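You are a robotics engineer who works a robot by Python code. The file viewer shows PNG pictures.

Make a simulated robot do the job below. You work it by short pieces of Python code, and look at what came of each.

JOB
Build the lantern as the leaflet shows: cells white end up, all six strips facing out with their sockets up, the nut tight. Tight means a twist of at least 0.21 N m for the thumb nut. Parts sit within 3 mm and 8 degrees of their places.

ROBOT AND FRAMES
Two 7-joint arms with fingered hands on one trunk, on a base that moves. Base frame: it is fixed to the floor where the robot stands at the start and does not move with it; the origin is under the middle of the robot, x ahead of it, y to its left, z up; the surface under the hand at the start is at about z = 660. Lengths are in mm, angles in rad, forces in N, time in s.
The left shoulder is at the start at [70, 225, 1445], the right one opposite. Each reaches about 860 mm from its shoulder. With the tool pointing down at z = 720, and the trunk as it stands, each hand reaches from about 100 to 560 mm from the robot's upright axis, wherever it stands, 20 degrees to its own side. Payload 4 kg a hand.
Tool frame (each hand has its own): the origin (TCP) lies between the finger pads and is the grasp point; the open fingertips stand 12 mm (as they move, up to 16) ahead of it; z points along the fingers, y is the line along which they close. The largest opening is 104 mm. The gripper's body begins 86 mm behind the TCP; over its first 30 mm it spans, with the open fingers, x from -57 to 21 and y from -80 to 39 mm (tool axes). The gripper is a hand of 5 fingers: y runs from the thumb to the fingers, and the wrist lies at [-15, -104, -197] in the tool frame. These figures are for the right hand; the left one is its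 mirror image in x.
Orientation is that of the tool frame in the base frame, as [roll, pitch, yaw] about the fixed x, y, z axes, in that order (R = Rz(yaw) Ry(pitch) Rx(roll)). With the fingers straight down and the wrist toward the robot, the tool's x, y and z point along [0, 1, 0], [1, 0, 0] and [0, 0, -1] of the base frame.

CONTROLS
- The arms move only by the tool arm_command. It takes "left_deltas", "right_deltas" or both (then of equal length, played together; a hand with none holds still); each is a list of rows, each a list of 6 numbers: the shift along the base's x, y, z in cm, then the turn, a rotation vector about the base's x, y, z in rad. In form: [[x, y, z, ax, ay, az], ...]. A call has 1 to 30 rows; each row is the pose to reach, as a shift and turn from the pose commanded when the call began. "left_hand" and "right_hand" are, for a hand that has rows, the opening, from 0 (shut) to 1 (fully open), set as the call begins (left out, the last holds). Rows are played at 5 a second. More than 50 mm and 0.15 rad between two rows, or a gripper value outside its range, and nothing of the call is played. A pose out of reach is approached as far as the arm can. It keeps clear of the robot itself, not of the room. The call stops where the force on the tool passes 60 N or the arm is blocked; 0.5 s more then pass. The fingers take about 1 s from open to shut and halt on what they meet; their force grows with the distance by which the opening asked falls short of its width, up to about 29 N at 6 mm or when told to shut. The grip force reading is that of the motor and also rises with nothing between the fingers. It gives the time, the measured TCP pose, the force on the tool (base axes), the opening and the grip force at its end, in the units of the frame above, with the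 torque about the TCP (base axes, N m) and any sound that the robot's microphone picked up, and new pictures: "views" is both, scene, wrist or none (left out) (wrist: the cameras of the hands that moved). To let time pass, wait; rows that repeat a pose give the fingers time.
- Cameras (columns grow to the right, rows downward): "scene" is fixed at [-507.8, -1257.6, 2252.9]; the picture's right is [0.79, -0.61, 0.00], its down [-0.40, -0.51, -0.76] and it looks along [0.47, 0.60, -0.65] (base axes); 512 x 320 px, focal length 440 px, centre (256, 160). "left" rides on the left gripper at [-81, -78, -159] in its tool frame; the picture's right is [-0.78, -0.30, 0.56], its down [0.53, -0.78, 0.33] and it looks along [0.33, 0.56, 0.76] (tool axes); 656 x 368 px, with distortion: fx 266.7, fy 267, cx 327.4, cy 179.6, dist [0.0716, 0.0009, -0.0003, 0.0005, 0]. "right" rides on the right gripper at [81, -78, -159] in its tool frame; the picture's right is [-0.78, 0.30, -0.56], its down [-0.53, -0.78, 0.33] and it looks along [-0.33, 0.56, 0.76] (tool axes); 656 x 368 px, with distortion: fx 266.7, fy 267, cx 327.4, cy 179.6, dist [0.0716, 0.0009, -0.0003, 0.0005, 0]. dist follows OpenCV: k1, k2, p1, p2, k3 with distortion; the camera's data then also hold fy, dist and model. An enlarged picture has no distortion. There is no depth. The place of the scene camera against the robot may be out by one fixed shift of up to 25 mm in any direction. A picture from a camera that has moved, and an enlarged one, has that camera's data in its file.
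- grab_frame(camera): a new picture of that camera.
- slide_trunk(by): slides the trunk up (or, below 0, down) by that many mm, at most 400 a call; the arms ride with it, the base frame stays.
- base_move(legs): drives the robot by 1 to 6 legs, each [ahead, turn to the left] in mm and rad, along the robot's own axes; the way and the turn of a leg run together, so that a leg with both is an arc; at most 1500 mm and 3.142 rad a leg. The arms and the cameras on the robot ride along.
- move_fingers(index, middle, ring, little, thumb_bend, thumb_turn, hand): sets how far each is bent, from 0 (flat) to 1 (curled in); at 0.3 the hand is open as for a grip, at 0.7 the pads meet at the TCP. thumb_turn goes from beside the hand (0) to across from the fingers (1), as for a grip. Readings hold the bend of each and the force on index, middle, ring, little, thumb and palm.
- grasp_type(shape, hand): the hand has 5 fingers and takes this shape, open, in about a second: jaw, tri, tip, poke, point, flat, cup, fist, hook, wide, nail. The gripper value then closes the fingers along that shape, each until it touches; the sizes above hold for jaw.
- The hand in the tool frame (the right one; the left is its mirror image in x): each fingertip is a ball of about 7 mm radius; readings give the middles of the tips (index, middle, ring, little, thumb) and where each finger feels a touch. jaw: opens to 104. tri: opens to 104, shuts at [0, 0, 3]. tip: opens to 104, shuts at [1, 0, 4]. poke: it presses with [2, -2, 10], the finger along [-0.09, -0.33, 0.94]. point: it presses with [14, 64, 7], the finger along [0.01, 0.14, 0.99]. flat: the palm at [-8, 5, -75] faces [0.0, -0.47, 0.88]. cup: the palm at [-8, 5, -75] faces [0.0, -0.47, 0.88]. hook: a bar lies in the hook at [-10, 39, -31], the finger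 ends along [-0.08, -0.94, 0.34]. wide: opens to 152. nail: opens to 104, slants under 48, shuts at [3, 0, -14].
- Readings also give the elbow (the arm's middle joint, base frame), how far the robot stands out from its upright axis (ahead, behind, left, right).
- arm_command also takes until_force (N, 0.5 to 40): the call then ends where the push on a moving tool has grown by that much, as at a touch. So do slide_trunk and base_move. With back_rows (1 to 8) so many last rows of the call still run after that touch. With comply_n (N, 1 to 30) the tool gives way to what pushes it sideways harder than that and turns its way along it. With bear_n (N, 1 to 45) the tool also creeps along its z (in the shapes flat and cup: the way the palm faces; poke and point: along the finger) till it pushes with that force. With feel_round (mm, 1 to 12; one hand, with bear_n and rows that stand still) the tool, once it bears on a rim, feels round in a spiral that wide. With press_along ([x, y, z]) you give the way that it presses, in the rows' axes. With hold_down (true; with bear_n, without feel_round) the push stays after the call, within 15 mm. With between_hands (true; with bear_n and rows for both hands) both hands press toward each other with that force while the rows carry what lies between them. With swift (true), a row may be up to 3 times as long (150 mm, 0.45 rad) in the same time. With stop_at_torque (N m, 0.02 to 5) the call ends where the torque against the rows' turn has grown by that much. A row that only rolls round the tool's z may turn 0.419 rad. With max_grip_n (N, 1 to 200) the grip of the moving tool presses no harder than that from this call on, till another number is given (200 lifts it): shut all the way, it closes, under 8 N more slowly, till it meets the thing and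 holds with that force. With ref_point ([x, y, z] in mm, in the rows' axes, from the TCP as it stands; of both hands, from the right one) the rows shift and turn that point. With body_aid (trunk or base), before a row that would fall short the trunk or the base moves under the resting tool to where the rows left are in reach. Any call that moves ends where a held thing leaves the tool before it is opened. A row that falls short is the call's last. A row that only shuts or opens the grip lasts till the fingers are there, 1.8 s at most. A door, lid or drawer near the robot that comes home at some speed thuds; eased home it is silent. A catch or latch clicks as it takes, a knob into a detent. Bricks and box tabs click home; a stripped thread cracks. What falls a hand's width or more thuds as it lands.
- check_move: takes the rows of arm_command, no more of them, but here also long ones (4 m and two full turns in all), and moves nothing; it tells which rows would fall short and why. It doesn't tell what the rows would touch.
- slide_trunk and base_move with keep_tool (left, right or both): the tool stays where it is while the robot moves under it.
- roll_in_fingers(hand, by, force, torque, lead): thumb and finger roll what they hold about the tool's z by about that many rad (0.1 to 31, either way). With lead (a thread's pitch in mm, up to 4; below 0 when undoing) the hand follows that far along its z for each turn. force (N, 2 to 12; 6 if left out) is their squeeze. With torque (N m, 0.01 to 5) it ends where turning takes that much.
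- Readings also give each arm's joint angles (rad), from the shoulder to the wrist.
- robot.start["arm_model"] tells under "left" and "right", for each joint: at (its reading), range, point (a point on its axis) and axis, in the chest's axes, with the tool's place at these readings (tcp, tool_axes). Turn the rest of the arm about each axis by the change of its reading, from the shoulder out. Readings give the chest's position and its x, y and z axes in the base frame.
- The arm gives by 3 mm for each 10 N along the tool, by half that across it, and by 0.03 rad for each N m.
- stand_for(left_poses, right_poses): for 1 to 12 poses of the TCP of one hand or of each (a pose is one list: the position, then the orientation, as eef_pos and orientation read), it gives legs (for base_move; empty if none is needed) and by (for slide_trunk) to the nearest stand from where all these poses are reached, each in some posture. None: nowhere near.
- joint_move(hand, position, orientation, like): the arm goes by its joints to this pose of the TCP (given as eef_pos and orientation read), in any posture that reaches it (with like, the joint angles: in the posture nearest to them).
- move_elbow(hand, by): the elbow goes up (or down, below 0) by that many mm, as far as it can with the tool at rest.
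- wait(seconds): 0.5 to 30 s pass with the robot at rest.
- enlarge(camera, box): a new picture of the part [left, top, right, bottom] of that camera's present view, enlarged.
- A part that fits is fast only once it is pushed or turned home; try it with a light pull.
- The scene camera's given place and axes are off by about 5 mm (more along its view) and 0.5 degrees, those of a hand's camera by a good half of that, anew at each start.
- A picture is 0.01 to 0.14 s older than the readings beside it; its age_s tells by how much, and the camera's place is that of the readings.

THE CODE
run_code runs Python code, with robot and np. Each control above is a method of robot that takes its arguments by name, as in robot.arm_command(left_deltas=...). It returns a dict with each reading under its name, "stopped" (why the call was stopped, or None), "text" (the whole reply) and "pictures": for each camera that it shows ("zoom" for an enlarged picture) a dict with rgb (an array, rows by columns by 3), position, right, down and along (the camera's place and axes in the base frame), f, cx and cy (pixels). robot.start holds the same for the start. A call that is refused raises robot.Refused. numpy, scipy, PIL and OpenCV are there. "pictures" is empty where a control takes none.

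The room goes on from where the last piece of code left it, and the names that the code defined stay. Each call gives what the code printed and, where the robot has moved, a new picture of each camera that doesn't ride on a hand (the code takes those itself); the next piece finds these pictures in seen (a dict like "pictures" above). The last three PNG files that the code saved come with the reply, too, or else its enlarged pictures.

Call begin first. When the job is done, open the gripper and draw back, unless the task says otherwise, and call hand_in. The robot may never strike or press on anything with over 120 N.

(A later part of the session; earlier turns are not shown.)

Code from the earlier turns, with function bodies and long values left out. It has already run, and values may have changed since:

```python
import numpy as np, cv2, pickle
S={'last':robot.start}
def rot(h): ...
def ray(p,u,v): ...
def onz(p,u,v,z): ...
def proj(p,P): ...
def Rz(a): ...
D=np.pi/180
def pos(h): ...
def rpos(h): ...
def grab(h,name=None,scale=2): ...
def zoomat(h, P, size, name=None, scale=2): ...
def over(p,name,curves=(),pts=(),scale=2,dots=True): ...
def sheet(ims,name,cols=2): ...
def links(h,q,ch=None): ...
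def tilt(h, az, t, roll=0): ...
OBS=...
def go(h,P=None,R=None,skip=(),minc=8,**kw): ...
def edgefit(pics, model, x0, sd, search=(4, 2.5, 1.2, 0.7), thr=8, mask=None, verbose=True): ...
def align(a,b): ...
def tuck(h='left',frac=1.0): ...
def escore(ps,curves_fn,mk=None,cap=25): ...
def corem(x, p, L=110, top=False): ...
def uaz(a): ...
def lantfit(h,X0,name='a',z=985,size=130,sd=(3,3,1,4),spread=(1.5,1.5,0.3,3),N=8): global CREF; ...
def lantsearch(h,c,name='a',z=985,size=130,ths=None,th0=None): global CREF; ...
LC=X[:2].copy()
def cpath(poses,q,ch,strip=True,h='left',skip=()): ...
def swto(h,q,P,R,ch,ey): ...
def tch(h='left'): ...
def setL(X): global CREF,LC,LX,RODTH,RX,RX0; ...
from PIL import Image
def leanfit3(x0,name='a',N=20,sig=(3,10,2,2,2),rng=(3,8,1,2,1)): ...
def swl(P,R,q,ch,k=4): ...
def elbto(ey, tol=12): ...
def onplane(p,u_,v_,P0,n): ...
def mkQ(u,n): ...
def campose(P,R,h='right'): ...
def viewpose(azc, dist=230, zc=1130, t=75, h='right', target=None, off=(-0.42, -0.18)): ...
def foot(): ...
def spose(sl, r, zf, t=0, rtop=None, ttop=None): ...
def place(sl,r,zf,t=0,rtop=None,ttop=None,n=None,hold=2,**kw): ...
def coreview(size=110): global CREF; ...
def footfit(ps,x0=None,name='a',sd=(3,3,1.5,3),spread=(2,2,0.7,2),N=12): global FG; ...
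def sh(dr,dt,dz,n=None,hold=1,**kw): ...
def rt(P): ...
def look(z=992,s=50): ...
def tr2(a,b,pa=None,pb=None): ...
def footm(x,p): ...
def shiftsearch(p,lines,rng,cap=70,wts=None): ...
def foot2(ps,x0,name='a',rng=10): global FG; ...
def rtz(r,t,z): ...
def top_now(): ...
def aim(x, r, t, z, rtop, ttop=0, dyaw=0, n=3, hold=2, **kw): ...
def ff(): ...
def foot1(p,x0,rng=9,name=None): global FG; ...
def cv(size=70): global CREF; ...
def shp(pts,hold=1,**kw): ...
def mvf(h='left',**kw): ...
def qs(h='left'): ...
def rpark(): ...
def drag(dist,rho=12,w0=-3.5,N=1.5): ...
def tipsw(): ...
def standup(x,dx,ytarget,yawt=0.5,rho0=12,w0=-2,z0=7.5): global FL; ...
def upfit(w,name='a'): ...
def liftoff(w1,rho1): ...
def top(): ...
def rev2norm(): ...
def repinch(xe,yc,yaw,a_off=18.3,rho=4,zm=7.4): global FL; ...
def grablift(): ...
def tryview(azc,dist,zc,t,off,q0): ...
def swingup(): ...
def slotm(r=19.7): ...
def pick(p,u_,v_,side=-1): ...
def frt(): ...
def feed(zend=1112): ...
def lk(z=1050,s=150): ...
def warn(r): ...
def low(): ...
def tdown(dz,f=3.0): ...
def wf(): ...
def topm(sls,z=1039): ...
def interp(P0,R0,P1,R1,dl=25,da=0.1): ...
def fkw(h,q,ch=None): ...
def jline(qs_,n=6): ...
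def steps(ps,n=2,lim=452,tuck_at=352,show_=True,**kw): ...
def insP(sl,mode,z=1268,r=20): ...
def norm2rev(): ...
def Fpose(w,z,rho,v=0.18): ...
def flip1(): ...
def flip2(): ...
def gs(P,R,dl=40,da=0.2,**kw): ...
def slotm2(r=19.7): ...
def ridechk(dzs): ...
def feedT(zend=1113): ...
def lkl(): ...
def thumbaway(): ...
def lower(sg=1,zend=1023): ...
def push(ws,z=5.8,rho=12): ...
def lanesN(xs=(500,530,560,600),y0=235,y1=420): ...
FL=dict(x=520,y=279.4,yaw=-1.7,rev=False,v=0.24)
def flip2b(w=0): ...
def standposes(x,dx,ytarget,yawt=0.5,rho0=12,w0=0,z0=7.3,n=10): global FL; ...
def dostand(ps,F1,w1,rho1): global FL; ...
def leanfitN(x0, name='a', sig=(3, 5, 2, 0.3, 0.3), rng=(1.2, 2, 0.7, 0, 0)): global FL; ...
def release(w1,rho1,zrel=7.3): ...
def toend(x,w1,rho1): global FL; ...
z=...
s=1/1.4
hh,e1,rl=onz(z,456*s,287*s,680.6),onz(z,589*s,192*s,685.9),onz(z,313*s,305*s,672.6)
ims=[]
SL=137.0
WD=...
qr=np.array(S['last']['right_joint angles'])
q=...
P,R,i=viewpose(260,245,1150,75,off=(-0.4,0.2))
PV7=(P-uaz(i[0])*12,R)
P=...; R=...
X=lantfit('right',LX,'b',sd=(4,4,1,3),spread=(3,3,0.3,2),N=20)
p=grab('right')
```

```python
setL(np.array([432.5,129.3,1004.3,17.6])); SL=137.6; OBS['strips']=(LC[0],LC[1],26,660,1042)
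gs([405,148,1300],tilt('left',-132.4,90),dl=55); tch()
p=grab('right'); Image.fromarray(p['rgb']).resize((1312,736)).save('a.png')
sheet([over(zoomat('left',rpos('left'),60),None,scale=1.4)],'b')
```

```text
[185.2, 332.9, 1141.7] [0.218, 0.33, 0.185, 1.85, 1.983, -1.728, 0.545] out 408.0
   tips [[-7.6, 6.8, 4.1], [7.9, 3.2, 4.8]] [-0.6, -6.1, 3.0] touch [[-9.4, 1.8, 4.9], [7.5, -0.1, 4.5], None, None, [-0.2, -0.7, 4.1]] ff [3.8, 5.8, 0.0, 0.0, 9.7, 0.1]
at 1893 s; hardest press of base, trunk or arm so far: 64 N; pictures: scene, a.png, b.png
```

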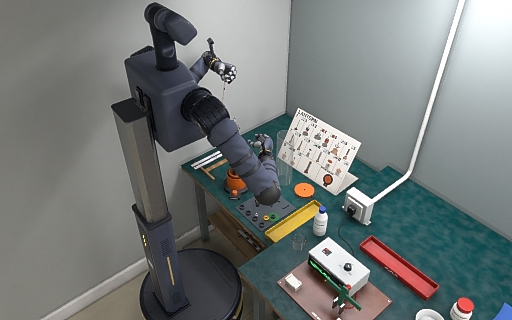

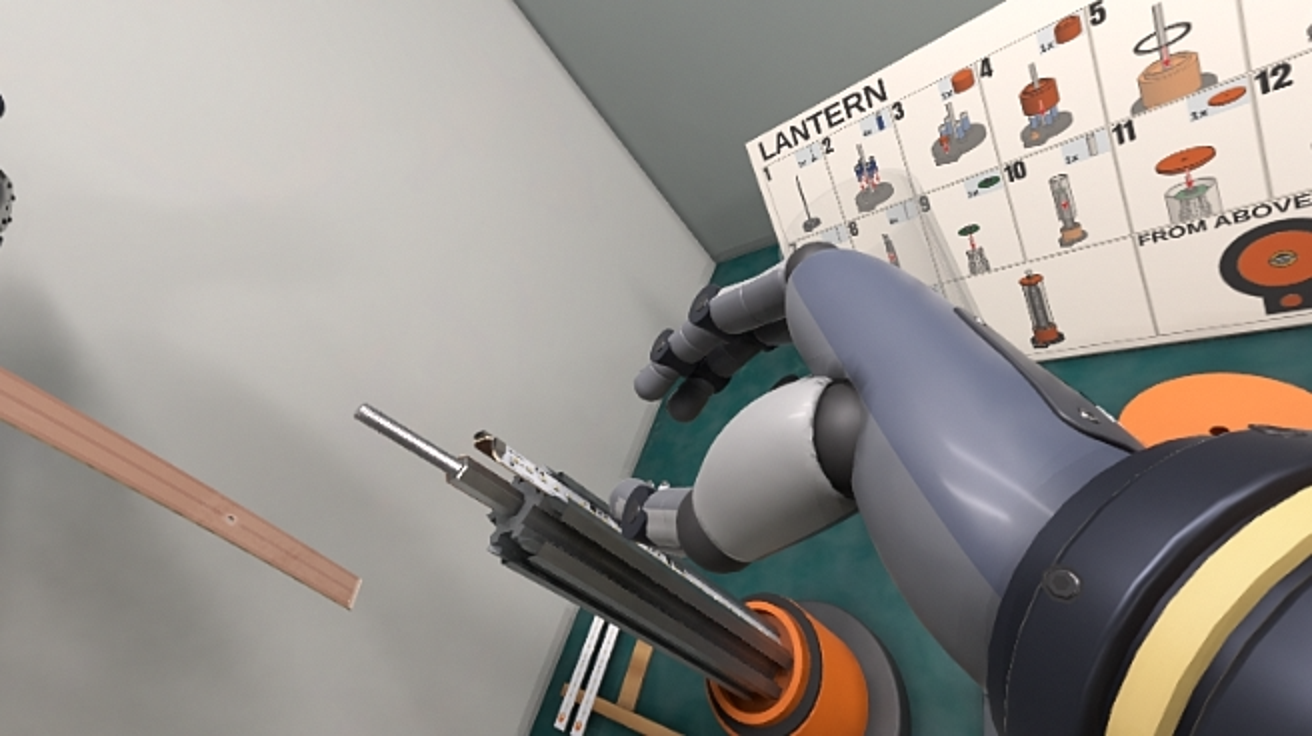

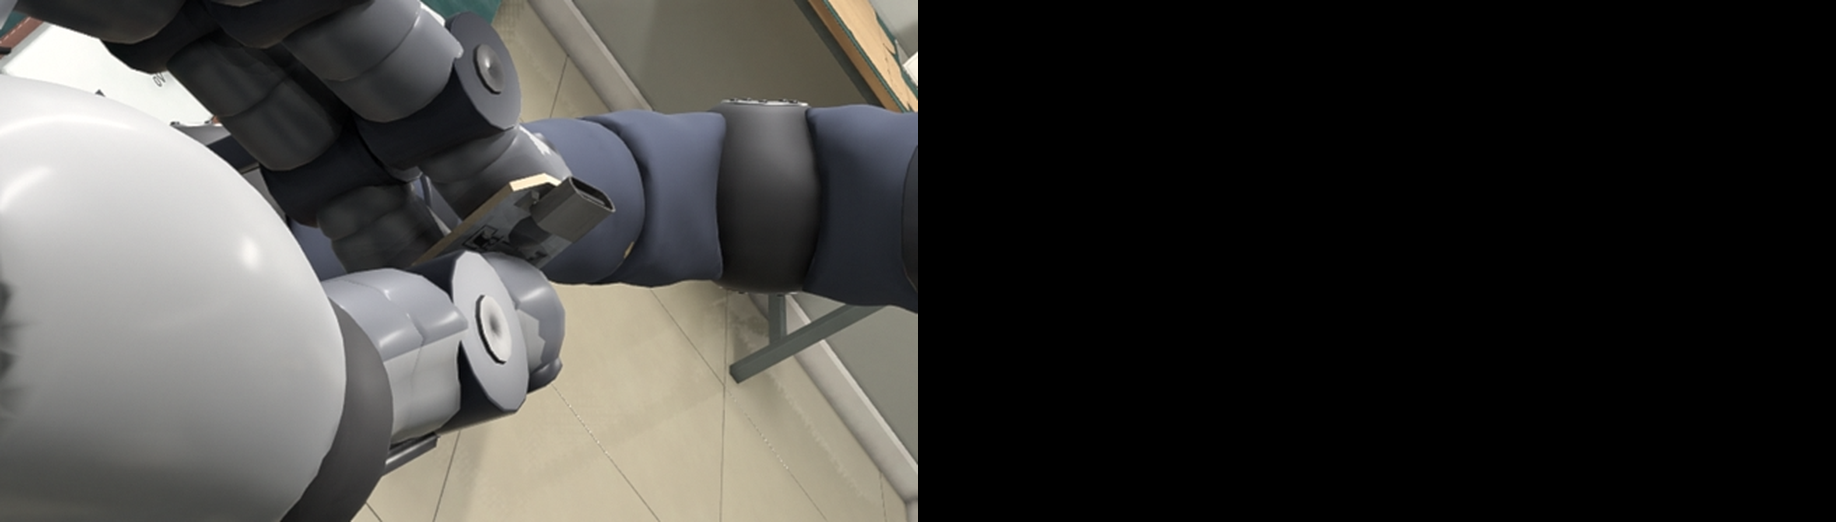

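```python
def onsph(p,u_,v_,L,near=True):
    o,d=ray(p,u_,v_); d=d/np.linalg.norm(d); T=top_now(); b=d@(T-o); disc=b*b-((T-o)@(T-o)-L*L); ts=[b-np.sqrt(disc),b+np.sqrt(disc)]
    return min([o+t*d for t in ts],key=lambda X:np.linalg.norm(X[:2]-T[:2]))
DZ=267.6
a,b=rt(onsph(p,349/2,610/2,DZ)),rt(onsph(p,362/2,579/2,DZ)); print(a,b,rt(top_now()))
x=np.r_[(a+b)/2,0]
def aimpose(x,r,t,z,rtop,ttop=0,dyaw=0):
    T0=top_now(); F0=rtz(*x[:3]); L=np.linalg.norm(T0-F0); F1=rtz(r,t,z); T1=rtz(rtop,ttop,z+np.sqrt(L*L-(rtop-r)**2-(ttop-t)**2))
    M=Rz(dyaw*D)@align((T0-F0)/L,(T1-F1)/L); return T1+M@(pos('left')-T0),M@rot('left')
P,R=aimpose(x,36,0,1016,26); cpath([(P,R)],np.array(S['last']['left_joint angles']),None,False); print(R.round(2))
```

```text
[  73.5   22.1 1036. ] [  70.8    6.5 1035.2] [  32.     8.4 1300. ]
[ 415.  150. 1283.] [ 0.23  0.29  0.19  1.77  1.98 -1.76  0.38] [ 191.  322. 1140.] err 0.000 m 0.25 {'wall': 46} strip {}
[[ 0.1   0.73 -0.68]
 [-0.06 -0.67 -0.74]
 [-0.99  0.11 -0.03]]
at 1893 s; hardest press of base, trunk or arm so far: 64 N; pictures: none, as the robot has not moved
```

```python
aim(x,37,0,1016,27,0,0,n=6); ff(); qs()
P,R,i=viewpose(232,240,1150,75,off=(-0.4,0.2)); PV6=(P-uaz(i[0])*12,R)
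p1=cv(90)
go('right',*PV6,quiet=True); p2=cv(90); ff(); qs()
x=foot2([p1,p2],[37,0,1016],rng=14); print('DZ',top_now()[2]-x[2])
```

```text
ff [3.7, 5.9, 0.0, 0.0, 9.6, 0.0] F [-0.08  0.1  -0.57] top [  27.1   -0.1 1283.5]
     [184.3, 337.0, 1143.9] [0.218, 0.342, 0.154, 1.77, 2.016, -1.71, 0.365] out 411.0
    ff [3.7, 5.9, 0.0, 0.0, 9.6, 0.1] F [-0.1 -0.3 -1.1] top [  27.1   -0.1 1283.5]
     [188.3, 338.1, 1142.5] [0.22, 0.342, 0.154, 1.768, 2.016, -1.712, 0.365] out 411.0
   coarse [  37.2    0.  1017.1    0. ]
   edgefit [  37.44   -0.2  1016.48    1.48] inl [24, 21, 24, 5, 4, 24, 21, 10, 7, 4]
   FOOT r,t,z,yaw [  37.4   -0.2 1016.5    1.5] TCP [  28.5   -4.4 1284.4]
DZ 266.98194873080956
at 1897 s; hardest press of base, trunk or arm so far: 64 N; pictures: scene, a.png
```

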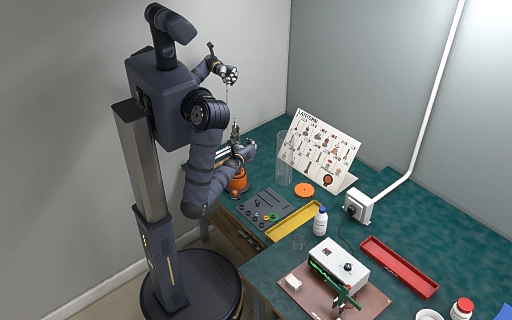

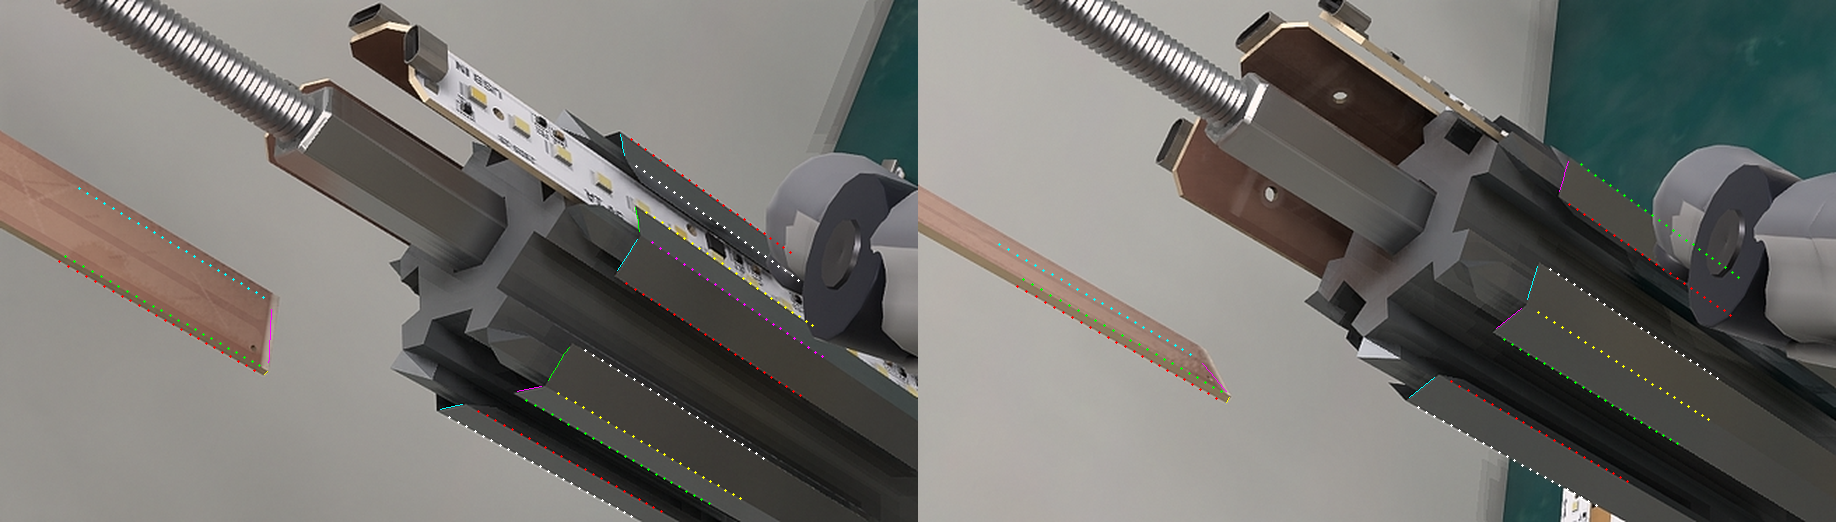

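```python
def yawfit(ps,x,name='b'):
    side=np.sign((ps[0]['position']-np.r_[LC,1010])@uaz(SL+90)); res=[]
    for y_ in np.arange(-12,12.1,2):
        xs=x.copy(); xs[0]=x[0]+side*8*(np.sin(y_*D)-np.sin(x[3]*D)); xs[3]=y_
        xx=edgefit(ps,footm,xs,(1,1,1,1.5),search=(0.7,0.4),thr=8,verbose=False); res.append((escore(ps,lambda p:footm(xx,p),None,60),xx))
    res.sort(key=lambda r:-r[0]); print([(int(s_),xx.round(1).tolist()) for s_,xx in res[:3]]); x=res[0][1]
    if name: sheet([over(p,None,footm(x,p),scale=1.4) for p in ps],name)
    return x
x=yawfit([p1,p2],x); DZ=top_now()[2]-x[2]; yaw=x[3]; print(DZ)
```

```text
[(7214, [36.5, -0.2, 1016.5, -4.6]), (7210, [36.5, -0.2, 1016.5, -4.6]), (7208, [36.5, -0.2, 1016.5, -4.6])]
267.0069681473102
at 1897 s; hardest press of base, trunk or arm so far: 64 N; pictures: b.png
```

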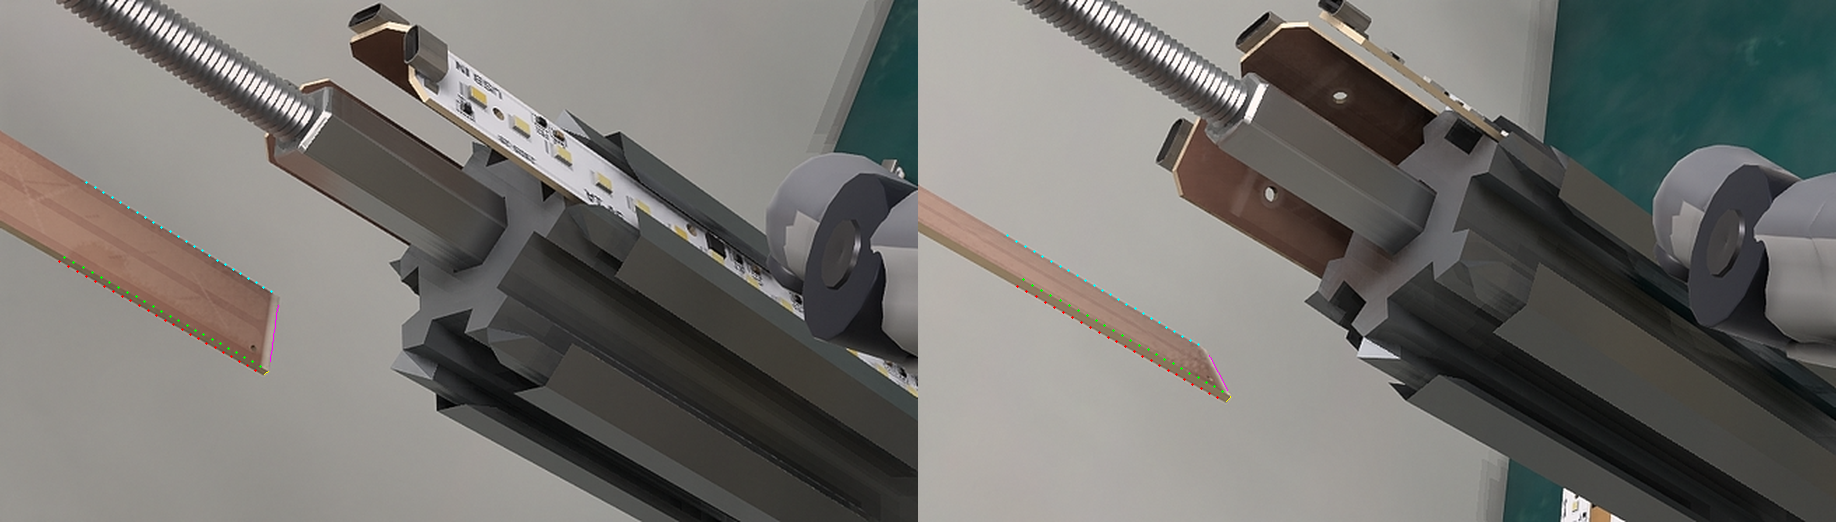

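```python
tuck('left'); go('right',*PV7,quiet=True); ims=[]
def approach(x,yaw,size=70):
    aim(x,27,0,1010,26,0,-yaw,n=4,hold=1); qs(); x=foot1(cv(80),[27,0],rng=10)
    if not(abs(x[0]-27)<9 and abs(x[1])<6): return False
    aim(x,24.5,0,1007,26,0,0,n=2,hold=1); x=foot1(cv(size),[24.5,0],rng=7)
    if not(abs(x[0]-24.5)<5 and abs(x[1])<4): return False
    aim(x,24,0,1001.8,25.5,0,0,n=2,hold=0); aim([24,0,1001.8],18.3,0,1001.8,24,0,0,n=2,hold=1); ff(); qs()
    ims.append(over(cv(55),None,slotm2(),scale=1.4)); return True
print(approach(x,yaw)); sheet(ims,'a')
```

```text
tuck [ 189.  337. 1144.] -> [ 195.5  311.8 1135.2] tcp off [-0.5  1.3  1. ]
     [175.7, 316.4, 1132.9] [0.176, 0.274, 0.227, 1.803, 1.96, -1.707, 0.346] out 412.0
   foot [  22.8    4.6 1010.1    0.5] score 762 top [  25.9    0.1 1277.1] [3.6, 5.9, 0.1, 0.0, 9.7, 0.0]
   cam shift! [-0.3  3.2 -3.1]
   foot [  21.9    2.4 1007.1    1. ] score 765 top [  26.     0.2 1274.1] [3.8, 6.0, 0.0, 0.0, 9.6, 0.1]
    ff [3.6, 5.9, 0.0, 0.0, 9.6, 0.0] F [ 0.6  0.2 -0.3] top [  24.2    0.1 1269.1]
     [176.2, 319.9, 1134.3] [0.175, 0.278, 0.218, 1.796, 1.941, -1.71, 0.318] out 411.0
   cam shift! [-0.5  3.2 -2.2]
True
at 1903 s; hardest press of base, trunk or arm so far: 64 N; pictures: scene, a.png
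```

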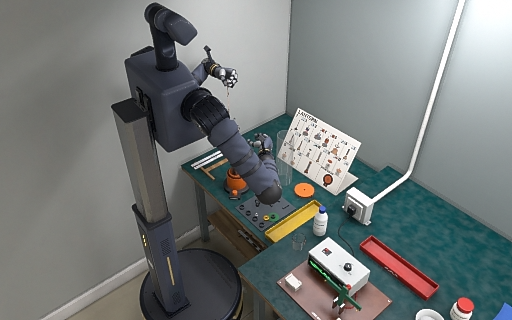

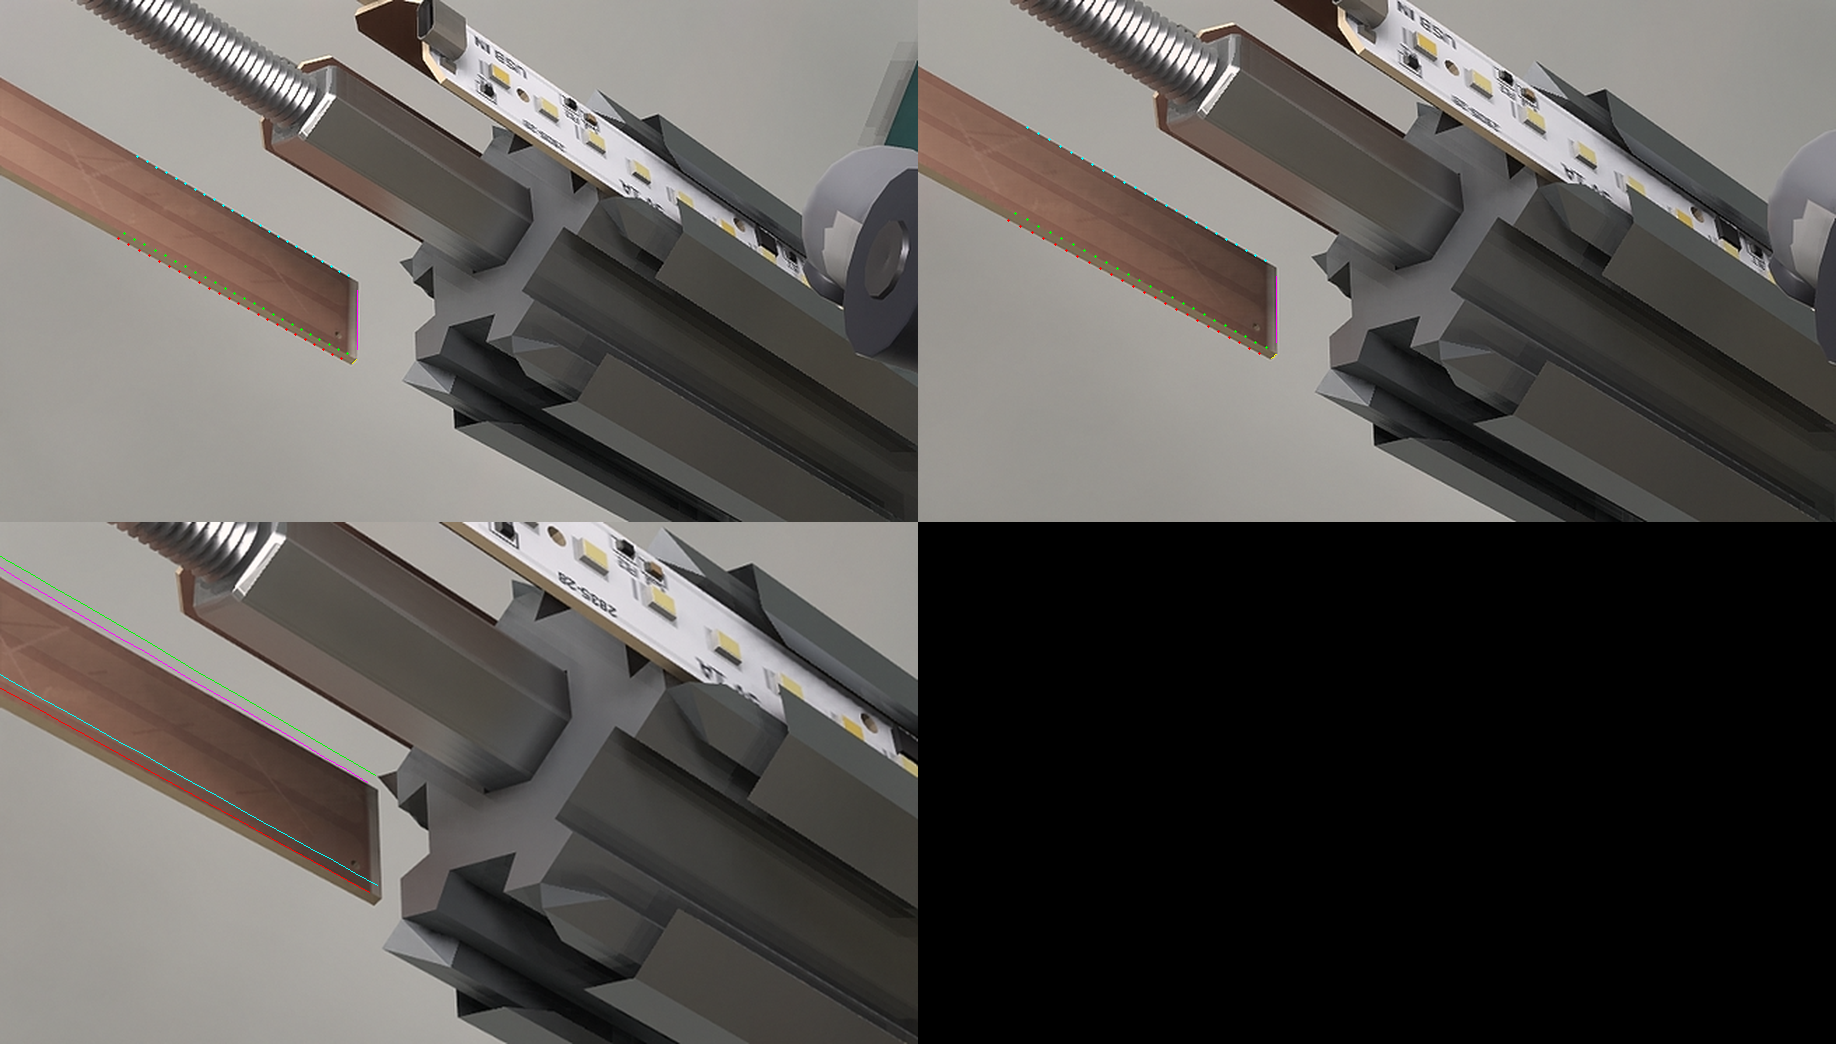

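```python
ims=[]; wf()
p7=cv(70); go('right',*PV6,quiet=True); p6=cv(70)
x=foot2([p7,p6],[20,0,1002.5],name='a',rng=6); print('DZ now',top_now()[2]-x[2])
sheet([over(p7,None,slotm2(),scale=1.4),over(p6,None,slotm2(),scale=1.4)],'b')
```

```text
top [  24.2    0.1 1269.1] f [-0.05  0.13 -0.34] [3.6, 5.9, 0.0, 0.0, 9.6, 0.1] out 411.0 q5-7 [1.941, -1.71, 0.318]
   cam shift! [-0.4  3.1 -3.1]
   cam shift! [-0.4  3.5 -2.8]
   coarse [ 25.4  -6.9 997.3   0. ]
   edgefit [ 25.57  -7.01 997.22  -0.33] inl [24, 24, 24, 14, 4, 24, 23, 24, 12, 4]
   FOOT r,t,z,yaw [ 25.6  -7.  997.2  -0.3] TCP [  25.6   -4.6 1269.3]
DZ now 271.8734164286809
at 1905 s; hardest press of base, trunk or arm so far: 64 N; pictures: scene, a.png, b.png
```

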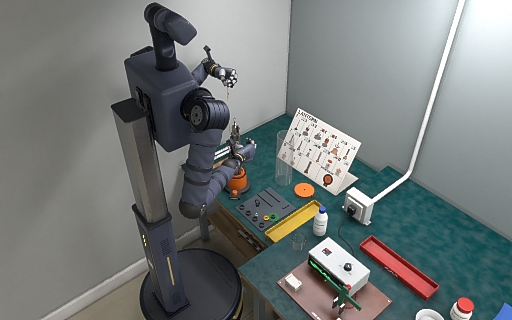

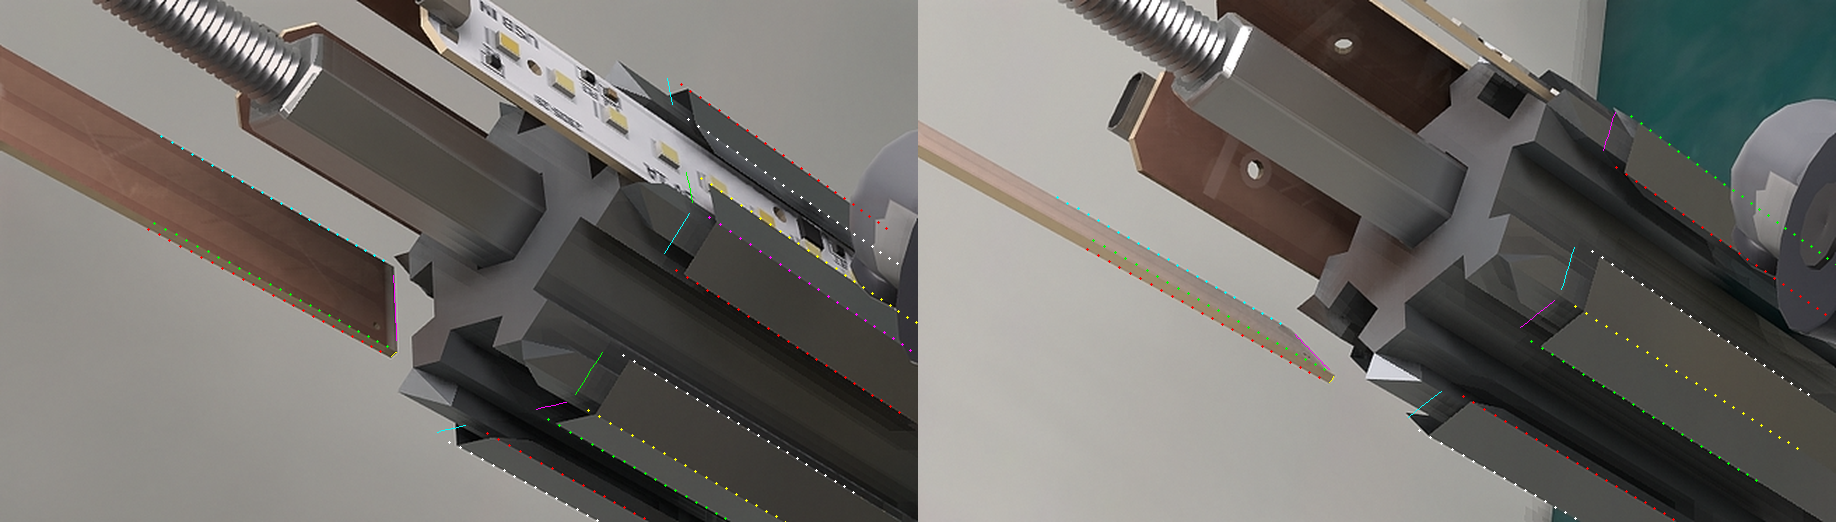

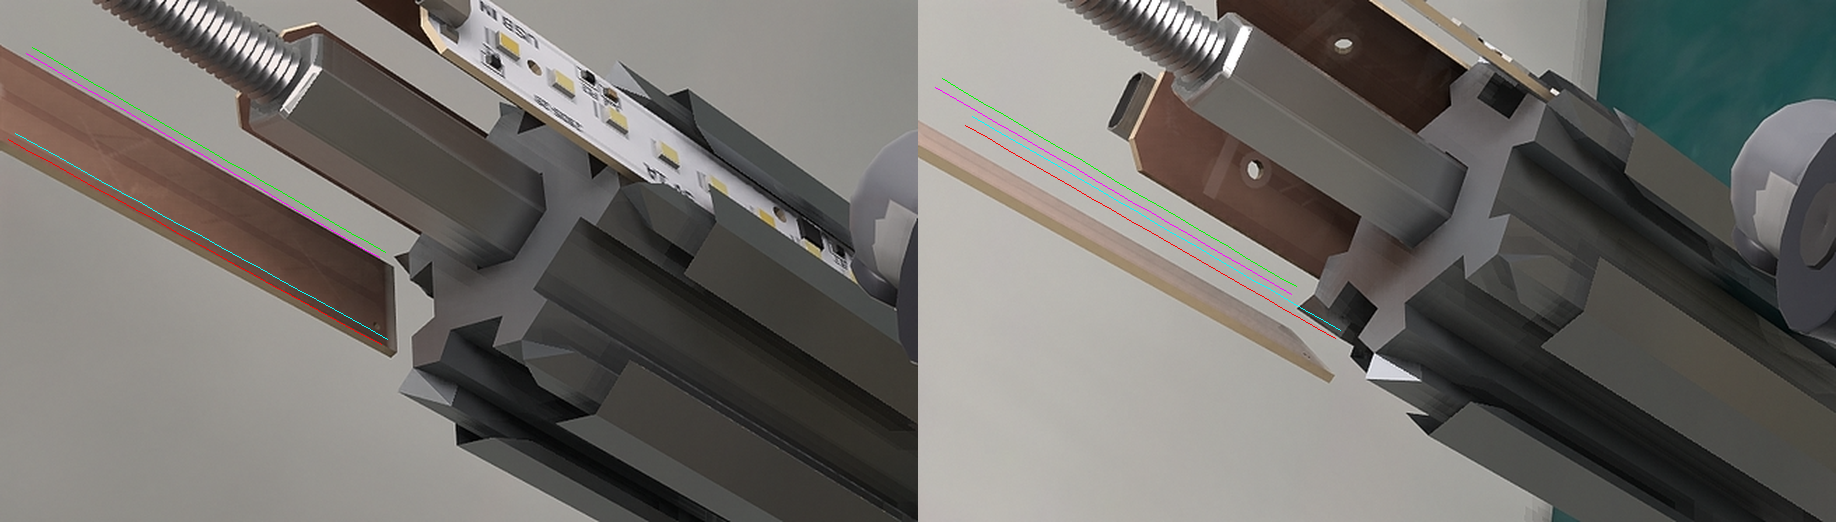

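```python
q6=dict(zoomat('right',np.r_[LC,985],110))
md=lambda x,p: corem(np.r_[x[0],x[1],x[2]-250,0,0,x[3],27.03,5.95],p,L=70,top=True)
o6=over(q6,None,md(LX,q6),scale=1.4)
X6=lantsearch('right',LC,name=None,size=110,ths=[13,15,17.6,20,22])
sheet([o6,over(q6,None,md(X6,q6),scale=1.4)],'a'); print(X6)
```

```text
[(np.float32(18.7), [432.9, 125.7, 1002.9, 17.4]), (np.float32(18.7), [432.9, 125.7, 1002.9, 17.4]), (np.float32(18.7), [432.8, 125.7, 1002.9, 17.4]), (np.float32(18.7), [432.9, 125.7, 1002.9, 17.4]), (np.float32(18.7), [432.8, 125.6, 1002.9, 17.4])]
   edgefit [ 432.88  125.7  1002.88   17.42] inl [24, 24, 24, 6, 6, 0, 24, 13, 10, 6, 5]
[ 432.88  125.7  1002.88   17.42]
at 1905 s; hardest press of base, trunk or arm so far: 64 N; pictures: a.png
```

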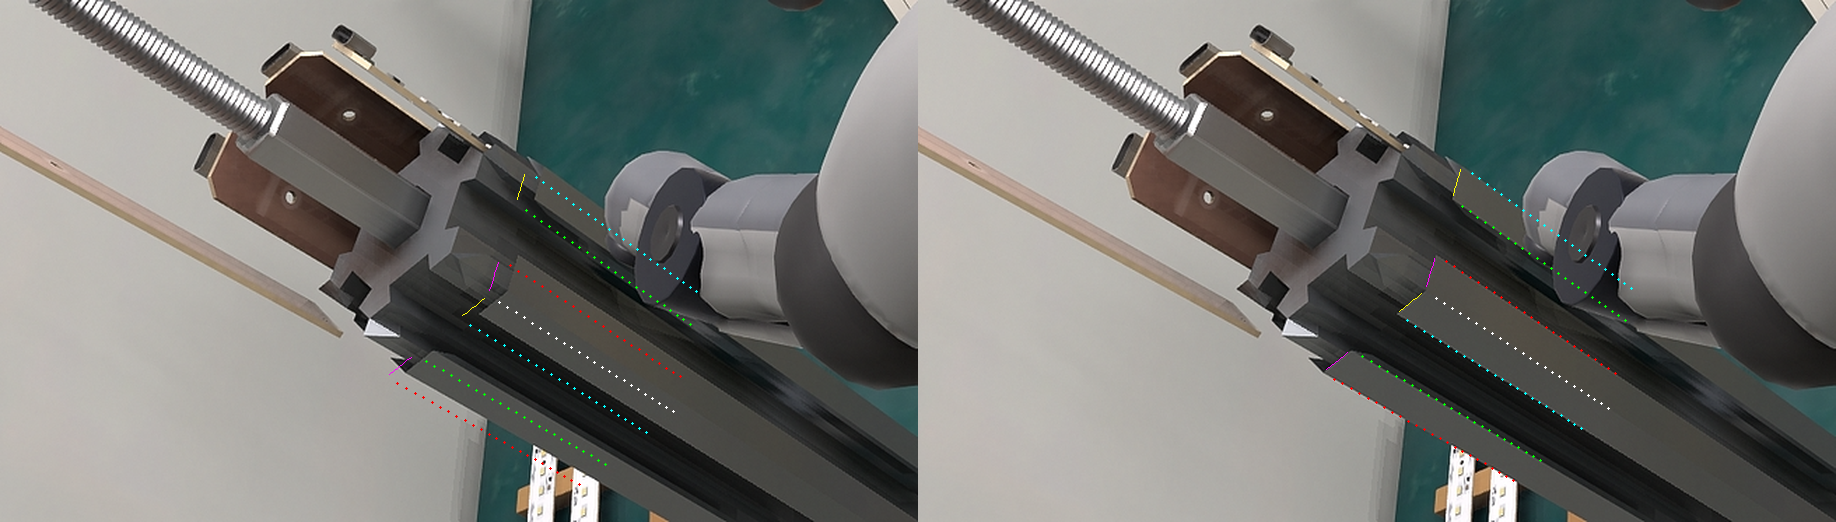

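```python
setL([432.9,125.8,1004.3,17.4]); SL=137.4
p6=cv(70); go('right',*PV7,quiet=True); p7=cv(70)
print(np.round(np.array(p6['position'])-np.array(q6['position']),1))
x=foot2([p7,p6],[26,-3,1002.5],name='a',rng=8); print('DZ now',top_now()[2]-x[2])
```

```text
[0.1 0.1 1.4]
   coarse [ 25.9  -9.4 999.8   0. ]
   edgefit [ 25.77  -9.42 999.73  -0.18] inl [23, 24, 22, 14, 4, 24, 24, 24, 8, 0]
   FOOT r,t,z,yaw [ 25.8  -9.4 999.7  -0.2] TCP [  28.    -6.8 1269.1]
DZ now 269.3658235893438
at 1906 s; hardest press of base, trunk or arm so far: 64 N; pictures: scene, a.png
```

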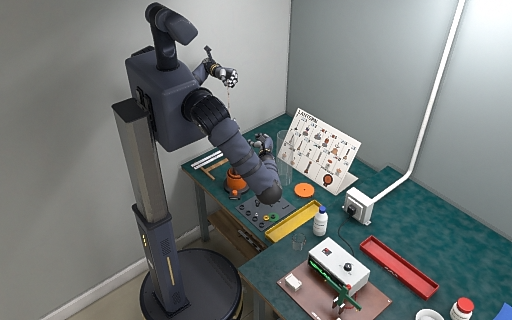

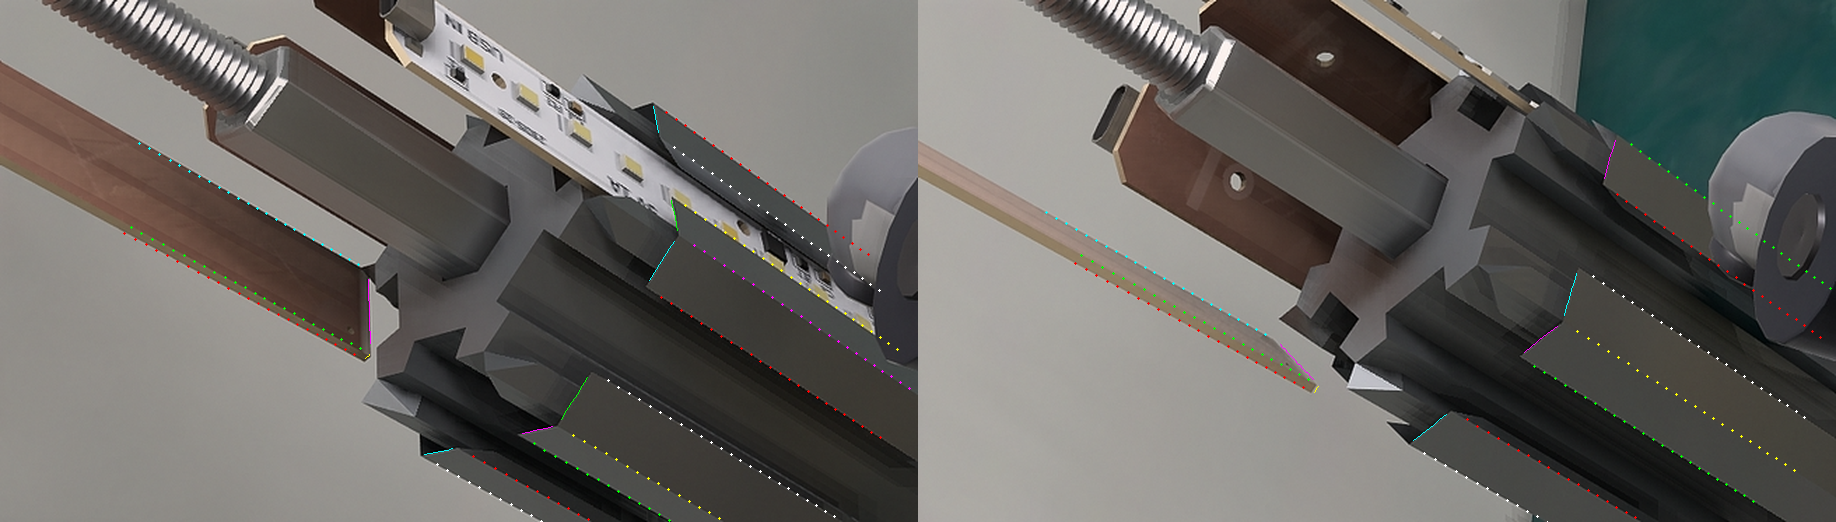

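```python
DZ=269.4
aim(x,29,-8,1006,28,-4,0,n=2,hold=0); aim([29,-8,1006],26,0,1008,26,0,0,n=2,hold=1); qs()
p7=cv(70); go('right',*PV6,quiet=True); p6=cv(70)
x=foot2([p7,p6],[26,0,1008],name='a',rng=8); print('DZ now',top_now()[2]-x[2]); x=yawfit([p7,p6],x)
```

```text
[173.1, 318.5, 1133.2] [0.175, 0.272, 0.218, 1.806, 1.953, -1.7, 0.349] out 409.0
   coarse [  20.     5.7 1010.2    0. ]
   edgefit [  19.9     5.72 1010.17    0.15] inl [24, 15, 24, 14, 4, 24, 22, 24, 14, 1]
   FOOT r,t,z,yaw [  19.9    5.7 1010.2    0.2] TCP [  26.1   -3.6 1276.7]
DZ now 267.3912394719696
[(7494, [19.9, 5.7, 1010.2, 0.1]), (7493, [19.9, 5.7, 1010.2, 0.1]), (7484, [19.9, 5.7, 1010.2, 0.1])]
at 1910 s; hardest press of base, trunk or arm so far: 64 N; pictures: scene, a.png, b.png
```

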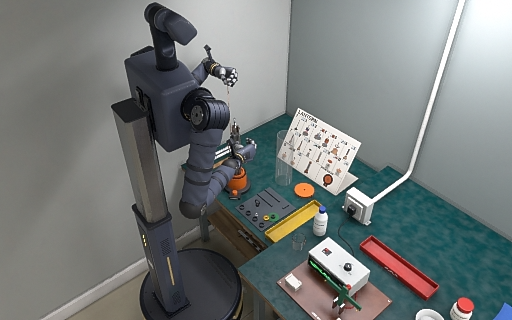

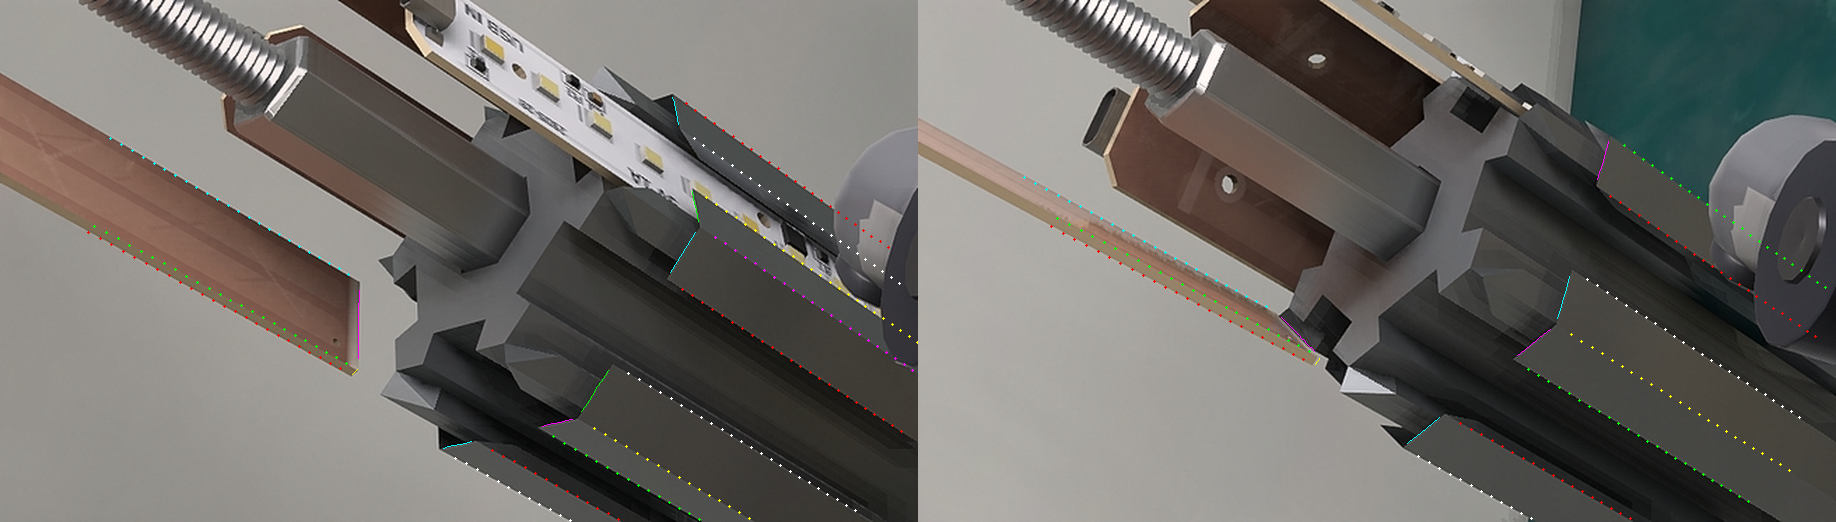

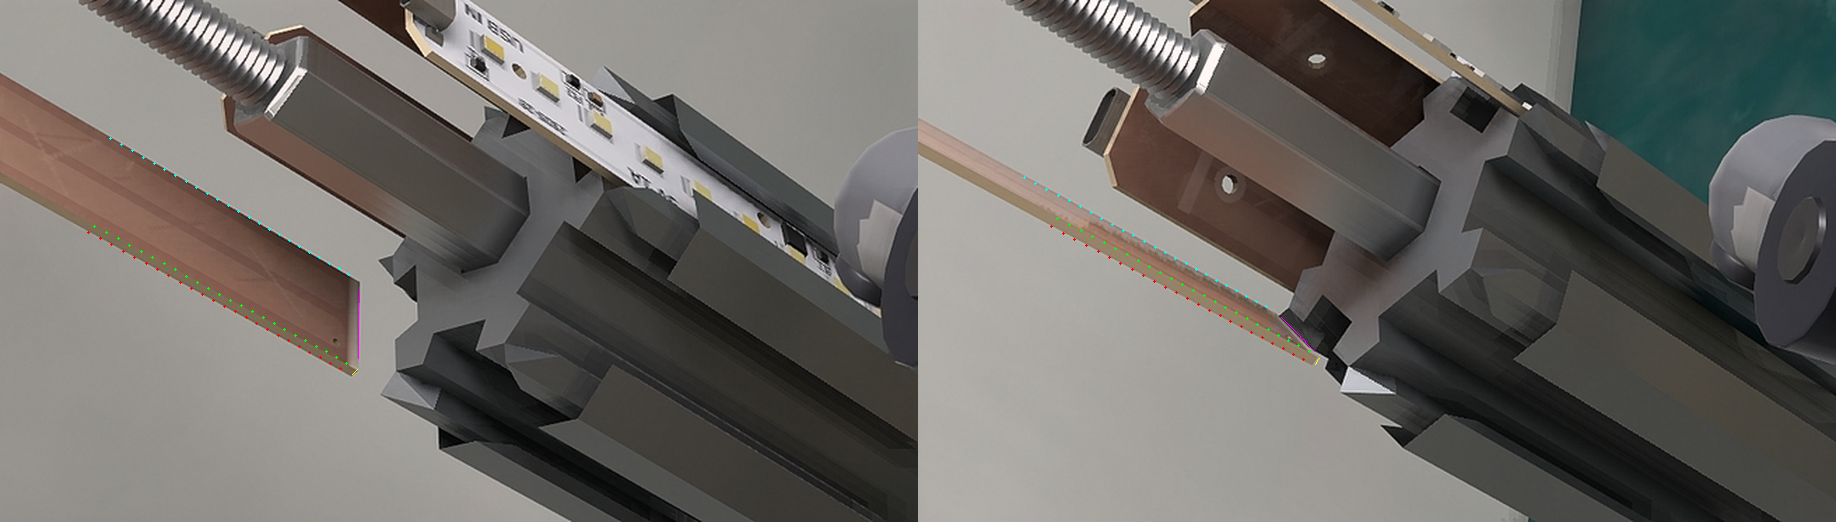

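```python
p6=cv(70); go('right',*PV7,quiet=True); p7=cv(70)
x=foot2([p7,p6],x[:3],name='a',rng=8); print('DZ now',top_now()[2]-x[2])
go('right',*PV6,quiet=True); p6=cv(70)
x=foot2([p7,p6],x[:3],name='b',rng=8); print('DZ now',top_now()[2]-x[2]); ff()
```

```text
coarse [  19.7    6.9 1011.1    0. ]
   edgefit [  19.73    6.77 1011.07    0.39] inl [24, 19, 24, 14, 4, 24, 22, 21, 14, 4]
   FOOT r,t,z,yaw [  19.7    6.8 1011.1    0.4] TCP [  27.    -4.  1277.9]
DZ now 266.4909145472102
   coarse [  21.8    3.7 1009.4    0. ]
   edgefit [  21.78    3.84 1009.15    0.01] inl [24, 21, 24, 14, 4, 24, 19, 24, 0, 0]
   FOOT r,t,z,yaw [  21.8    3.8 1009.2    0. ] TCP [  28.1   -3.9 1277.2]
DZ now 268.4131648992818
    ff [4.0, 5.5, 0.0, 0.0, 9.5, 0.0] F [1.2 0.2 0.1] top [  25.8   -0.  1277.6]
at 1913 s; hardest press of base, trunk or arm so far: 64 N; pictures: scene, a.png, b.png
```

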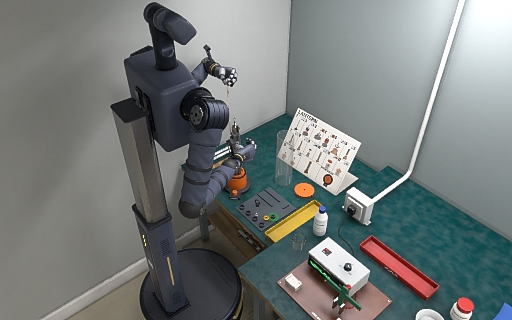

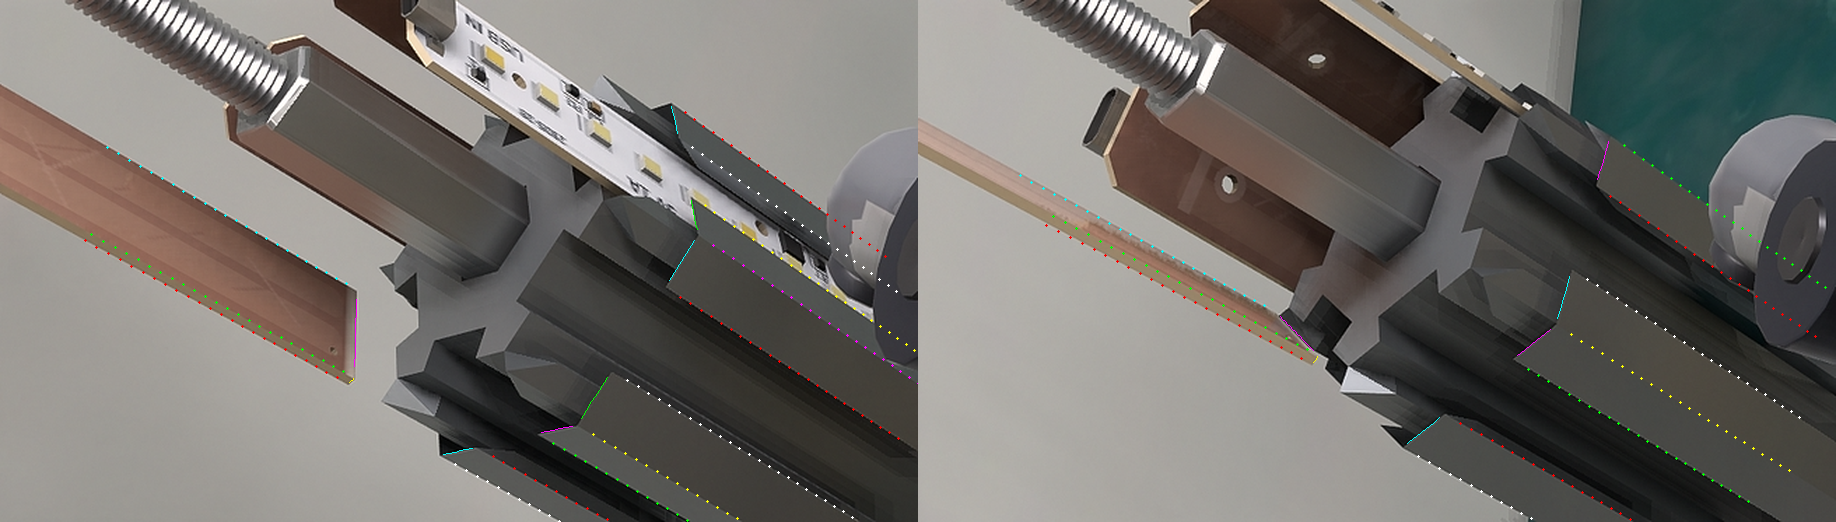

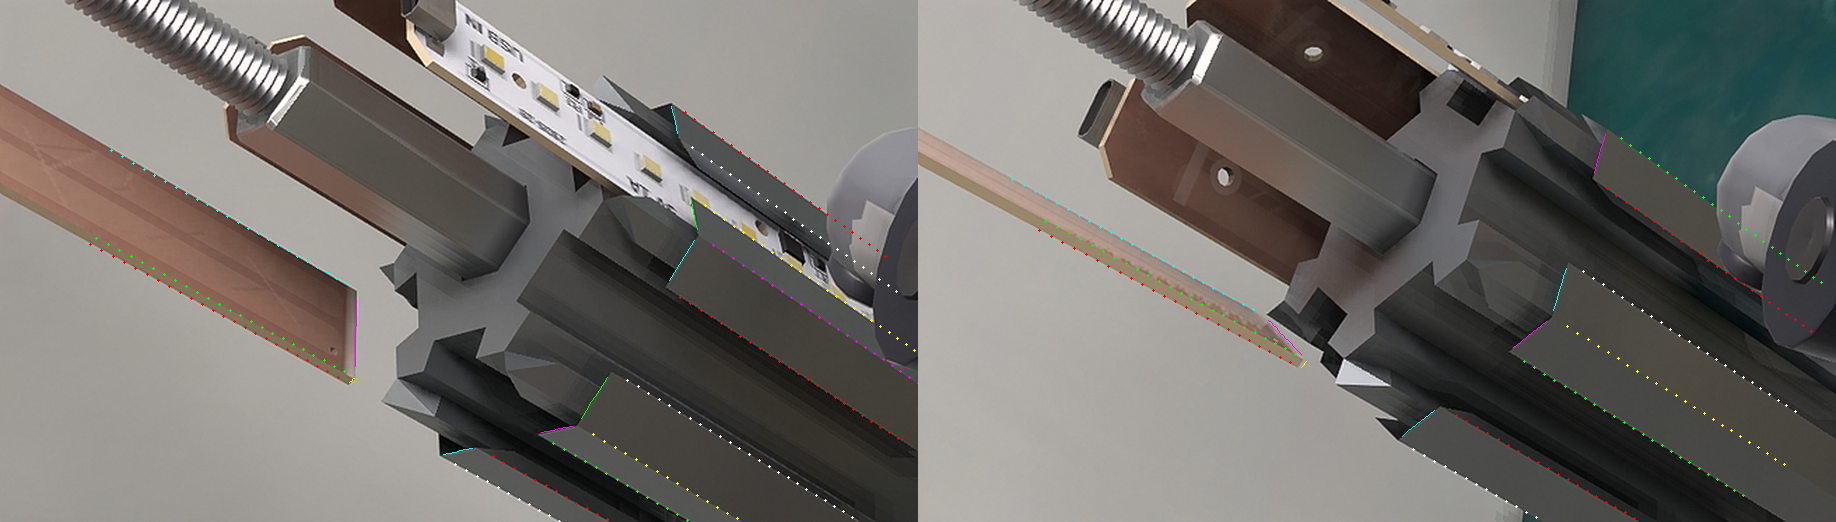

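```python
g=grab('left'); print(g['position'],proj(g,rtz(22,4,1009)))
try:
    z=zoomat('left',rtz(15,2,1005),70); sheet([over(g,None,None,scale=1.4),over(z,None,slotm2(),scale=1.4)],'a')
except Exception as e: print(e); sheet([over(g,None,None,scale=1.4)],'a')
```

```text
[ 443.34  320.98 1348.6 ] [131.37 395.54]
out of view 127.87600152974164 388.917738296077
Traceback (most recent call last):
  File "code455", line 4, in <module>
    except Exception as e: print(e); sheet([over(g,None,None,scale=1.4)],'a')
                                            ~~~~^^^^^^^^^^^^^^^^^^^^^^^
TypeError: 'NoneType' object is not iterable
at 1913 s; hardest press of base, trunk or arm so far: 64 N; pictures: none, as the robot has not moved
```

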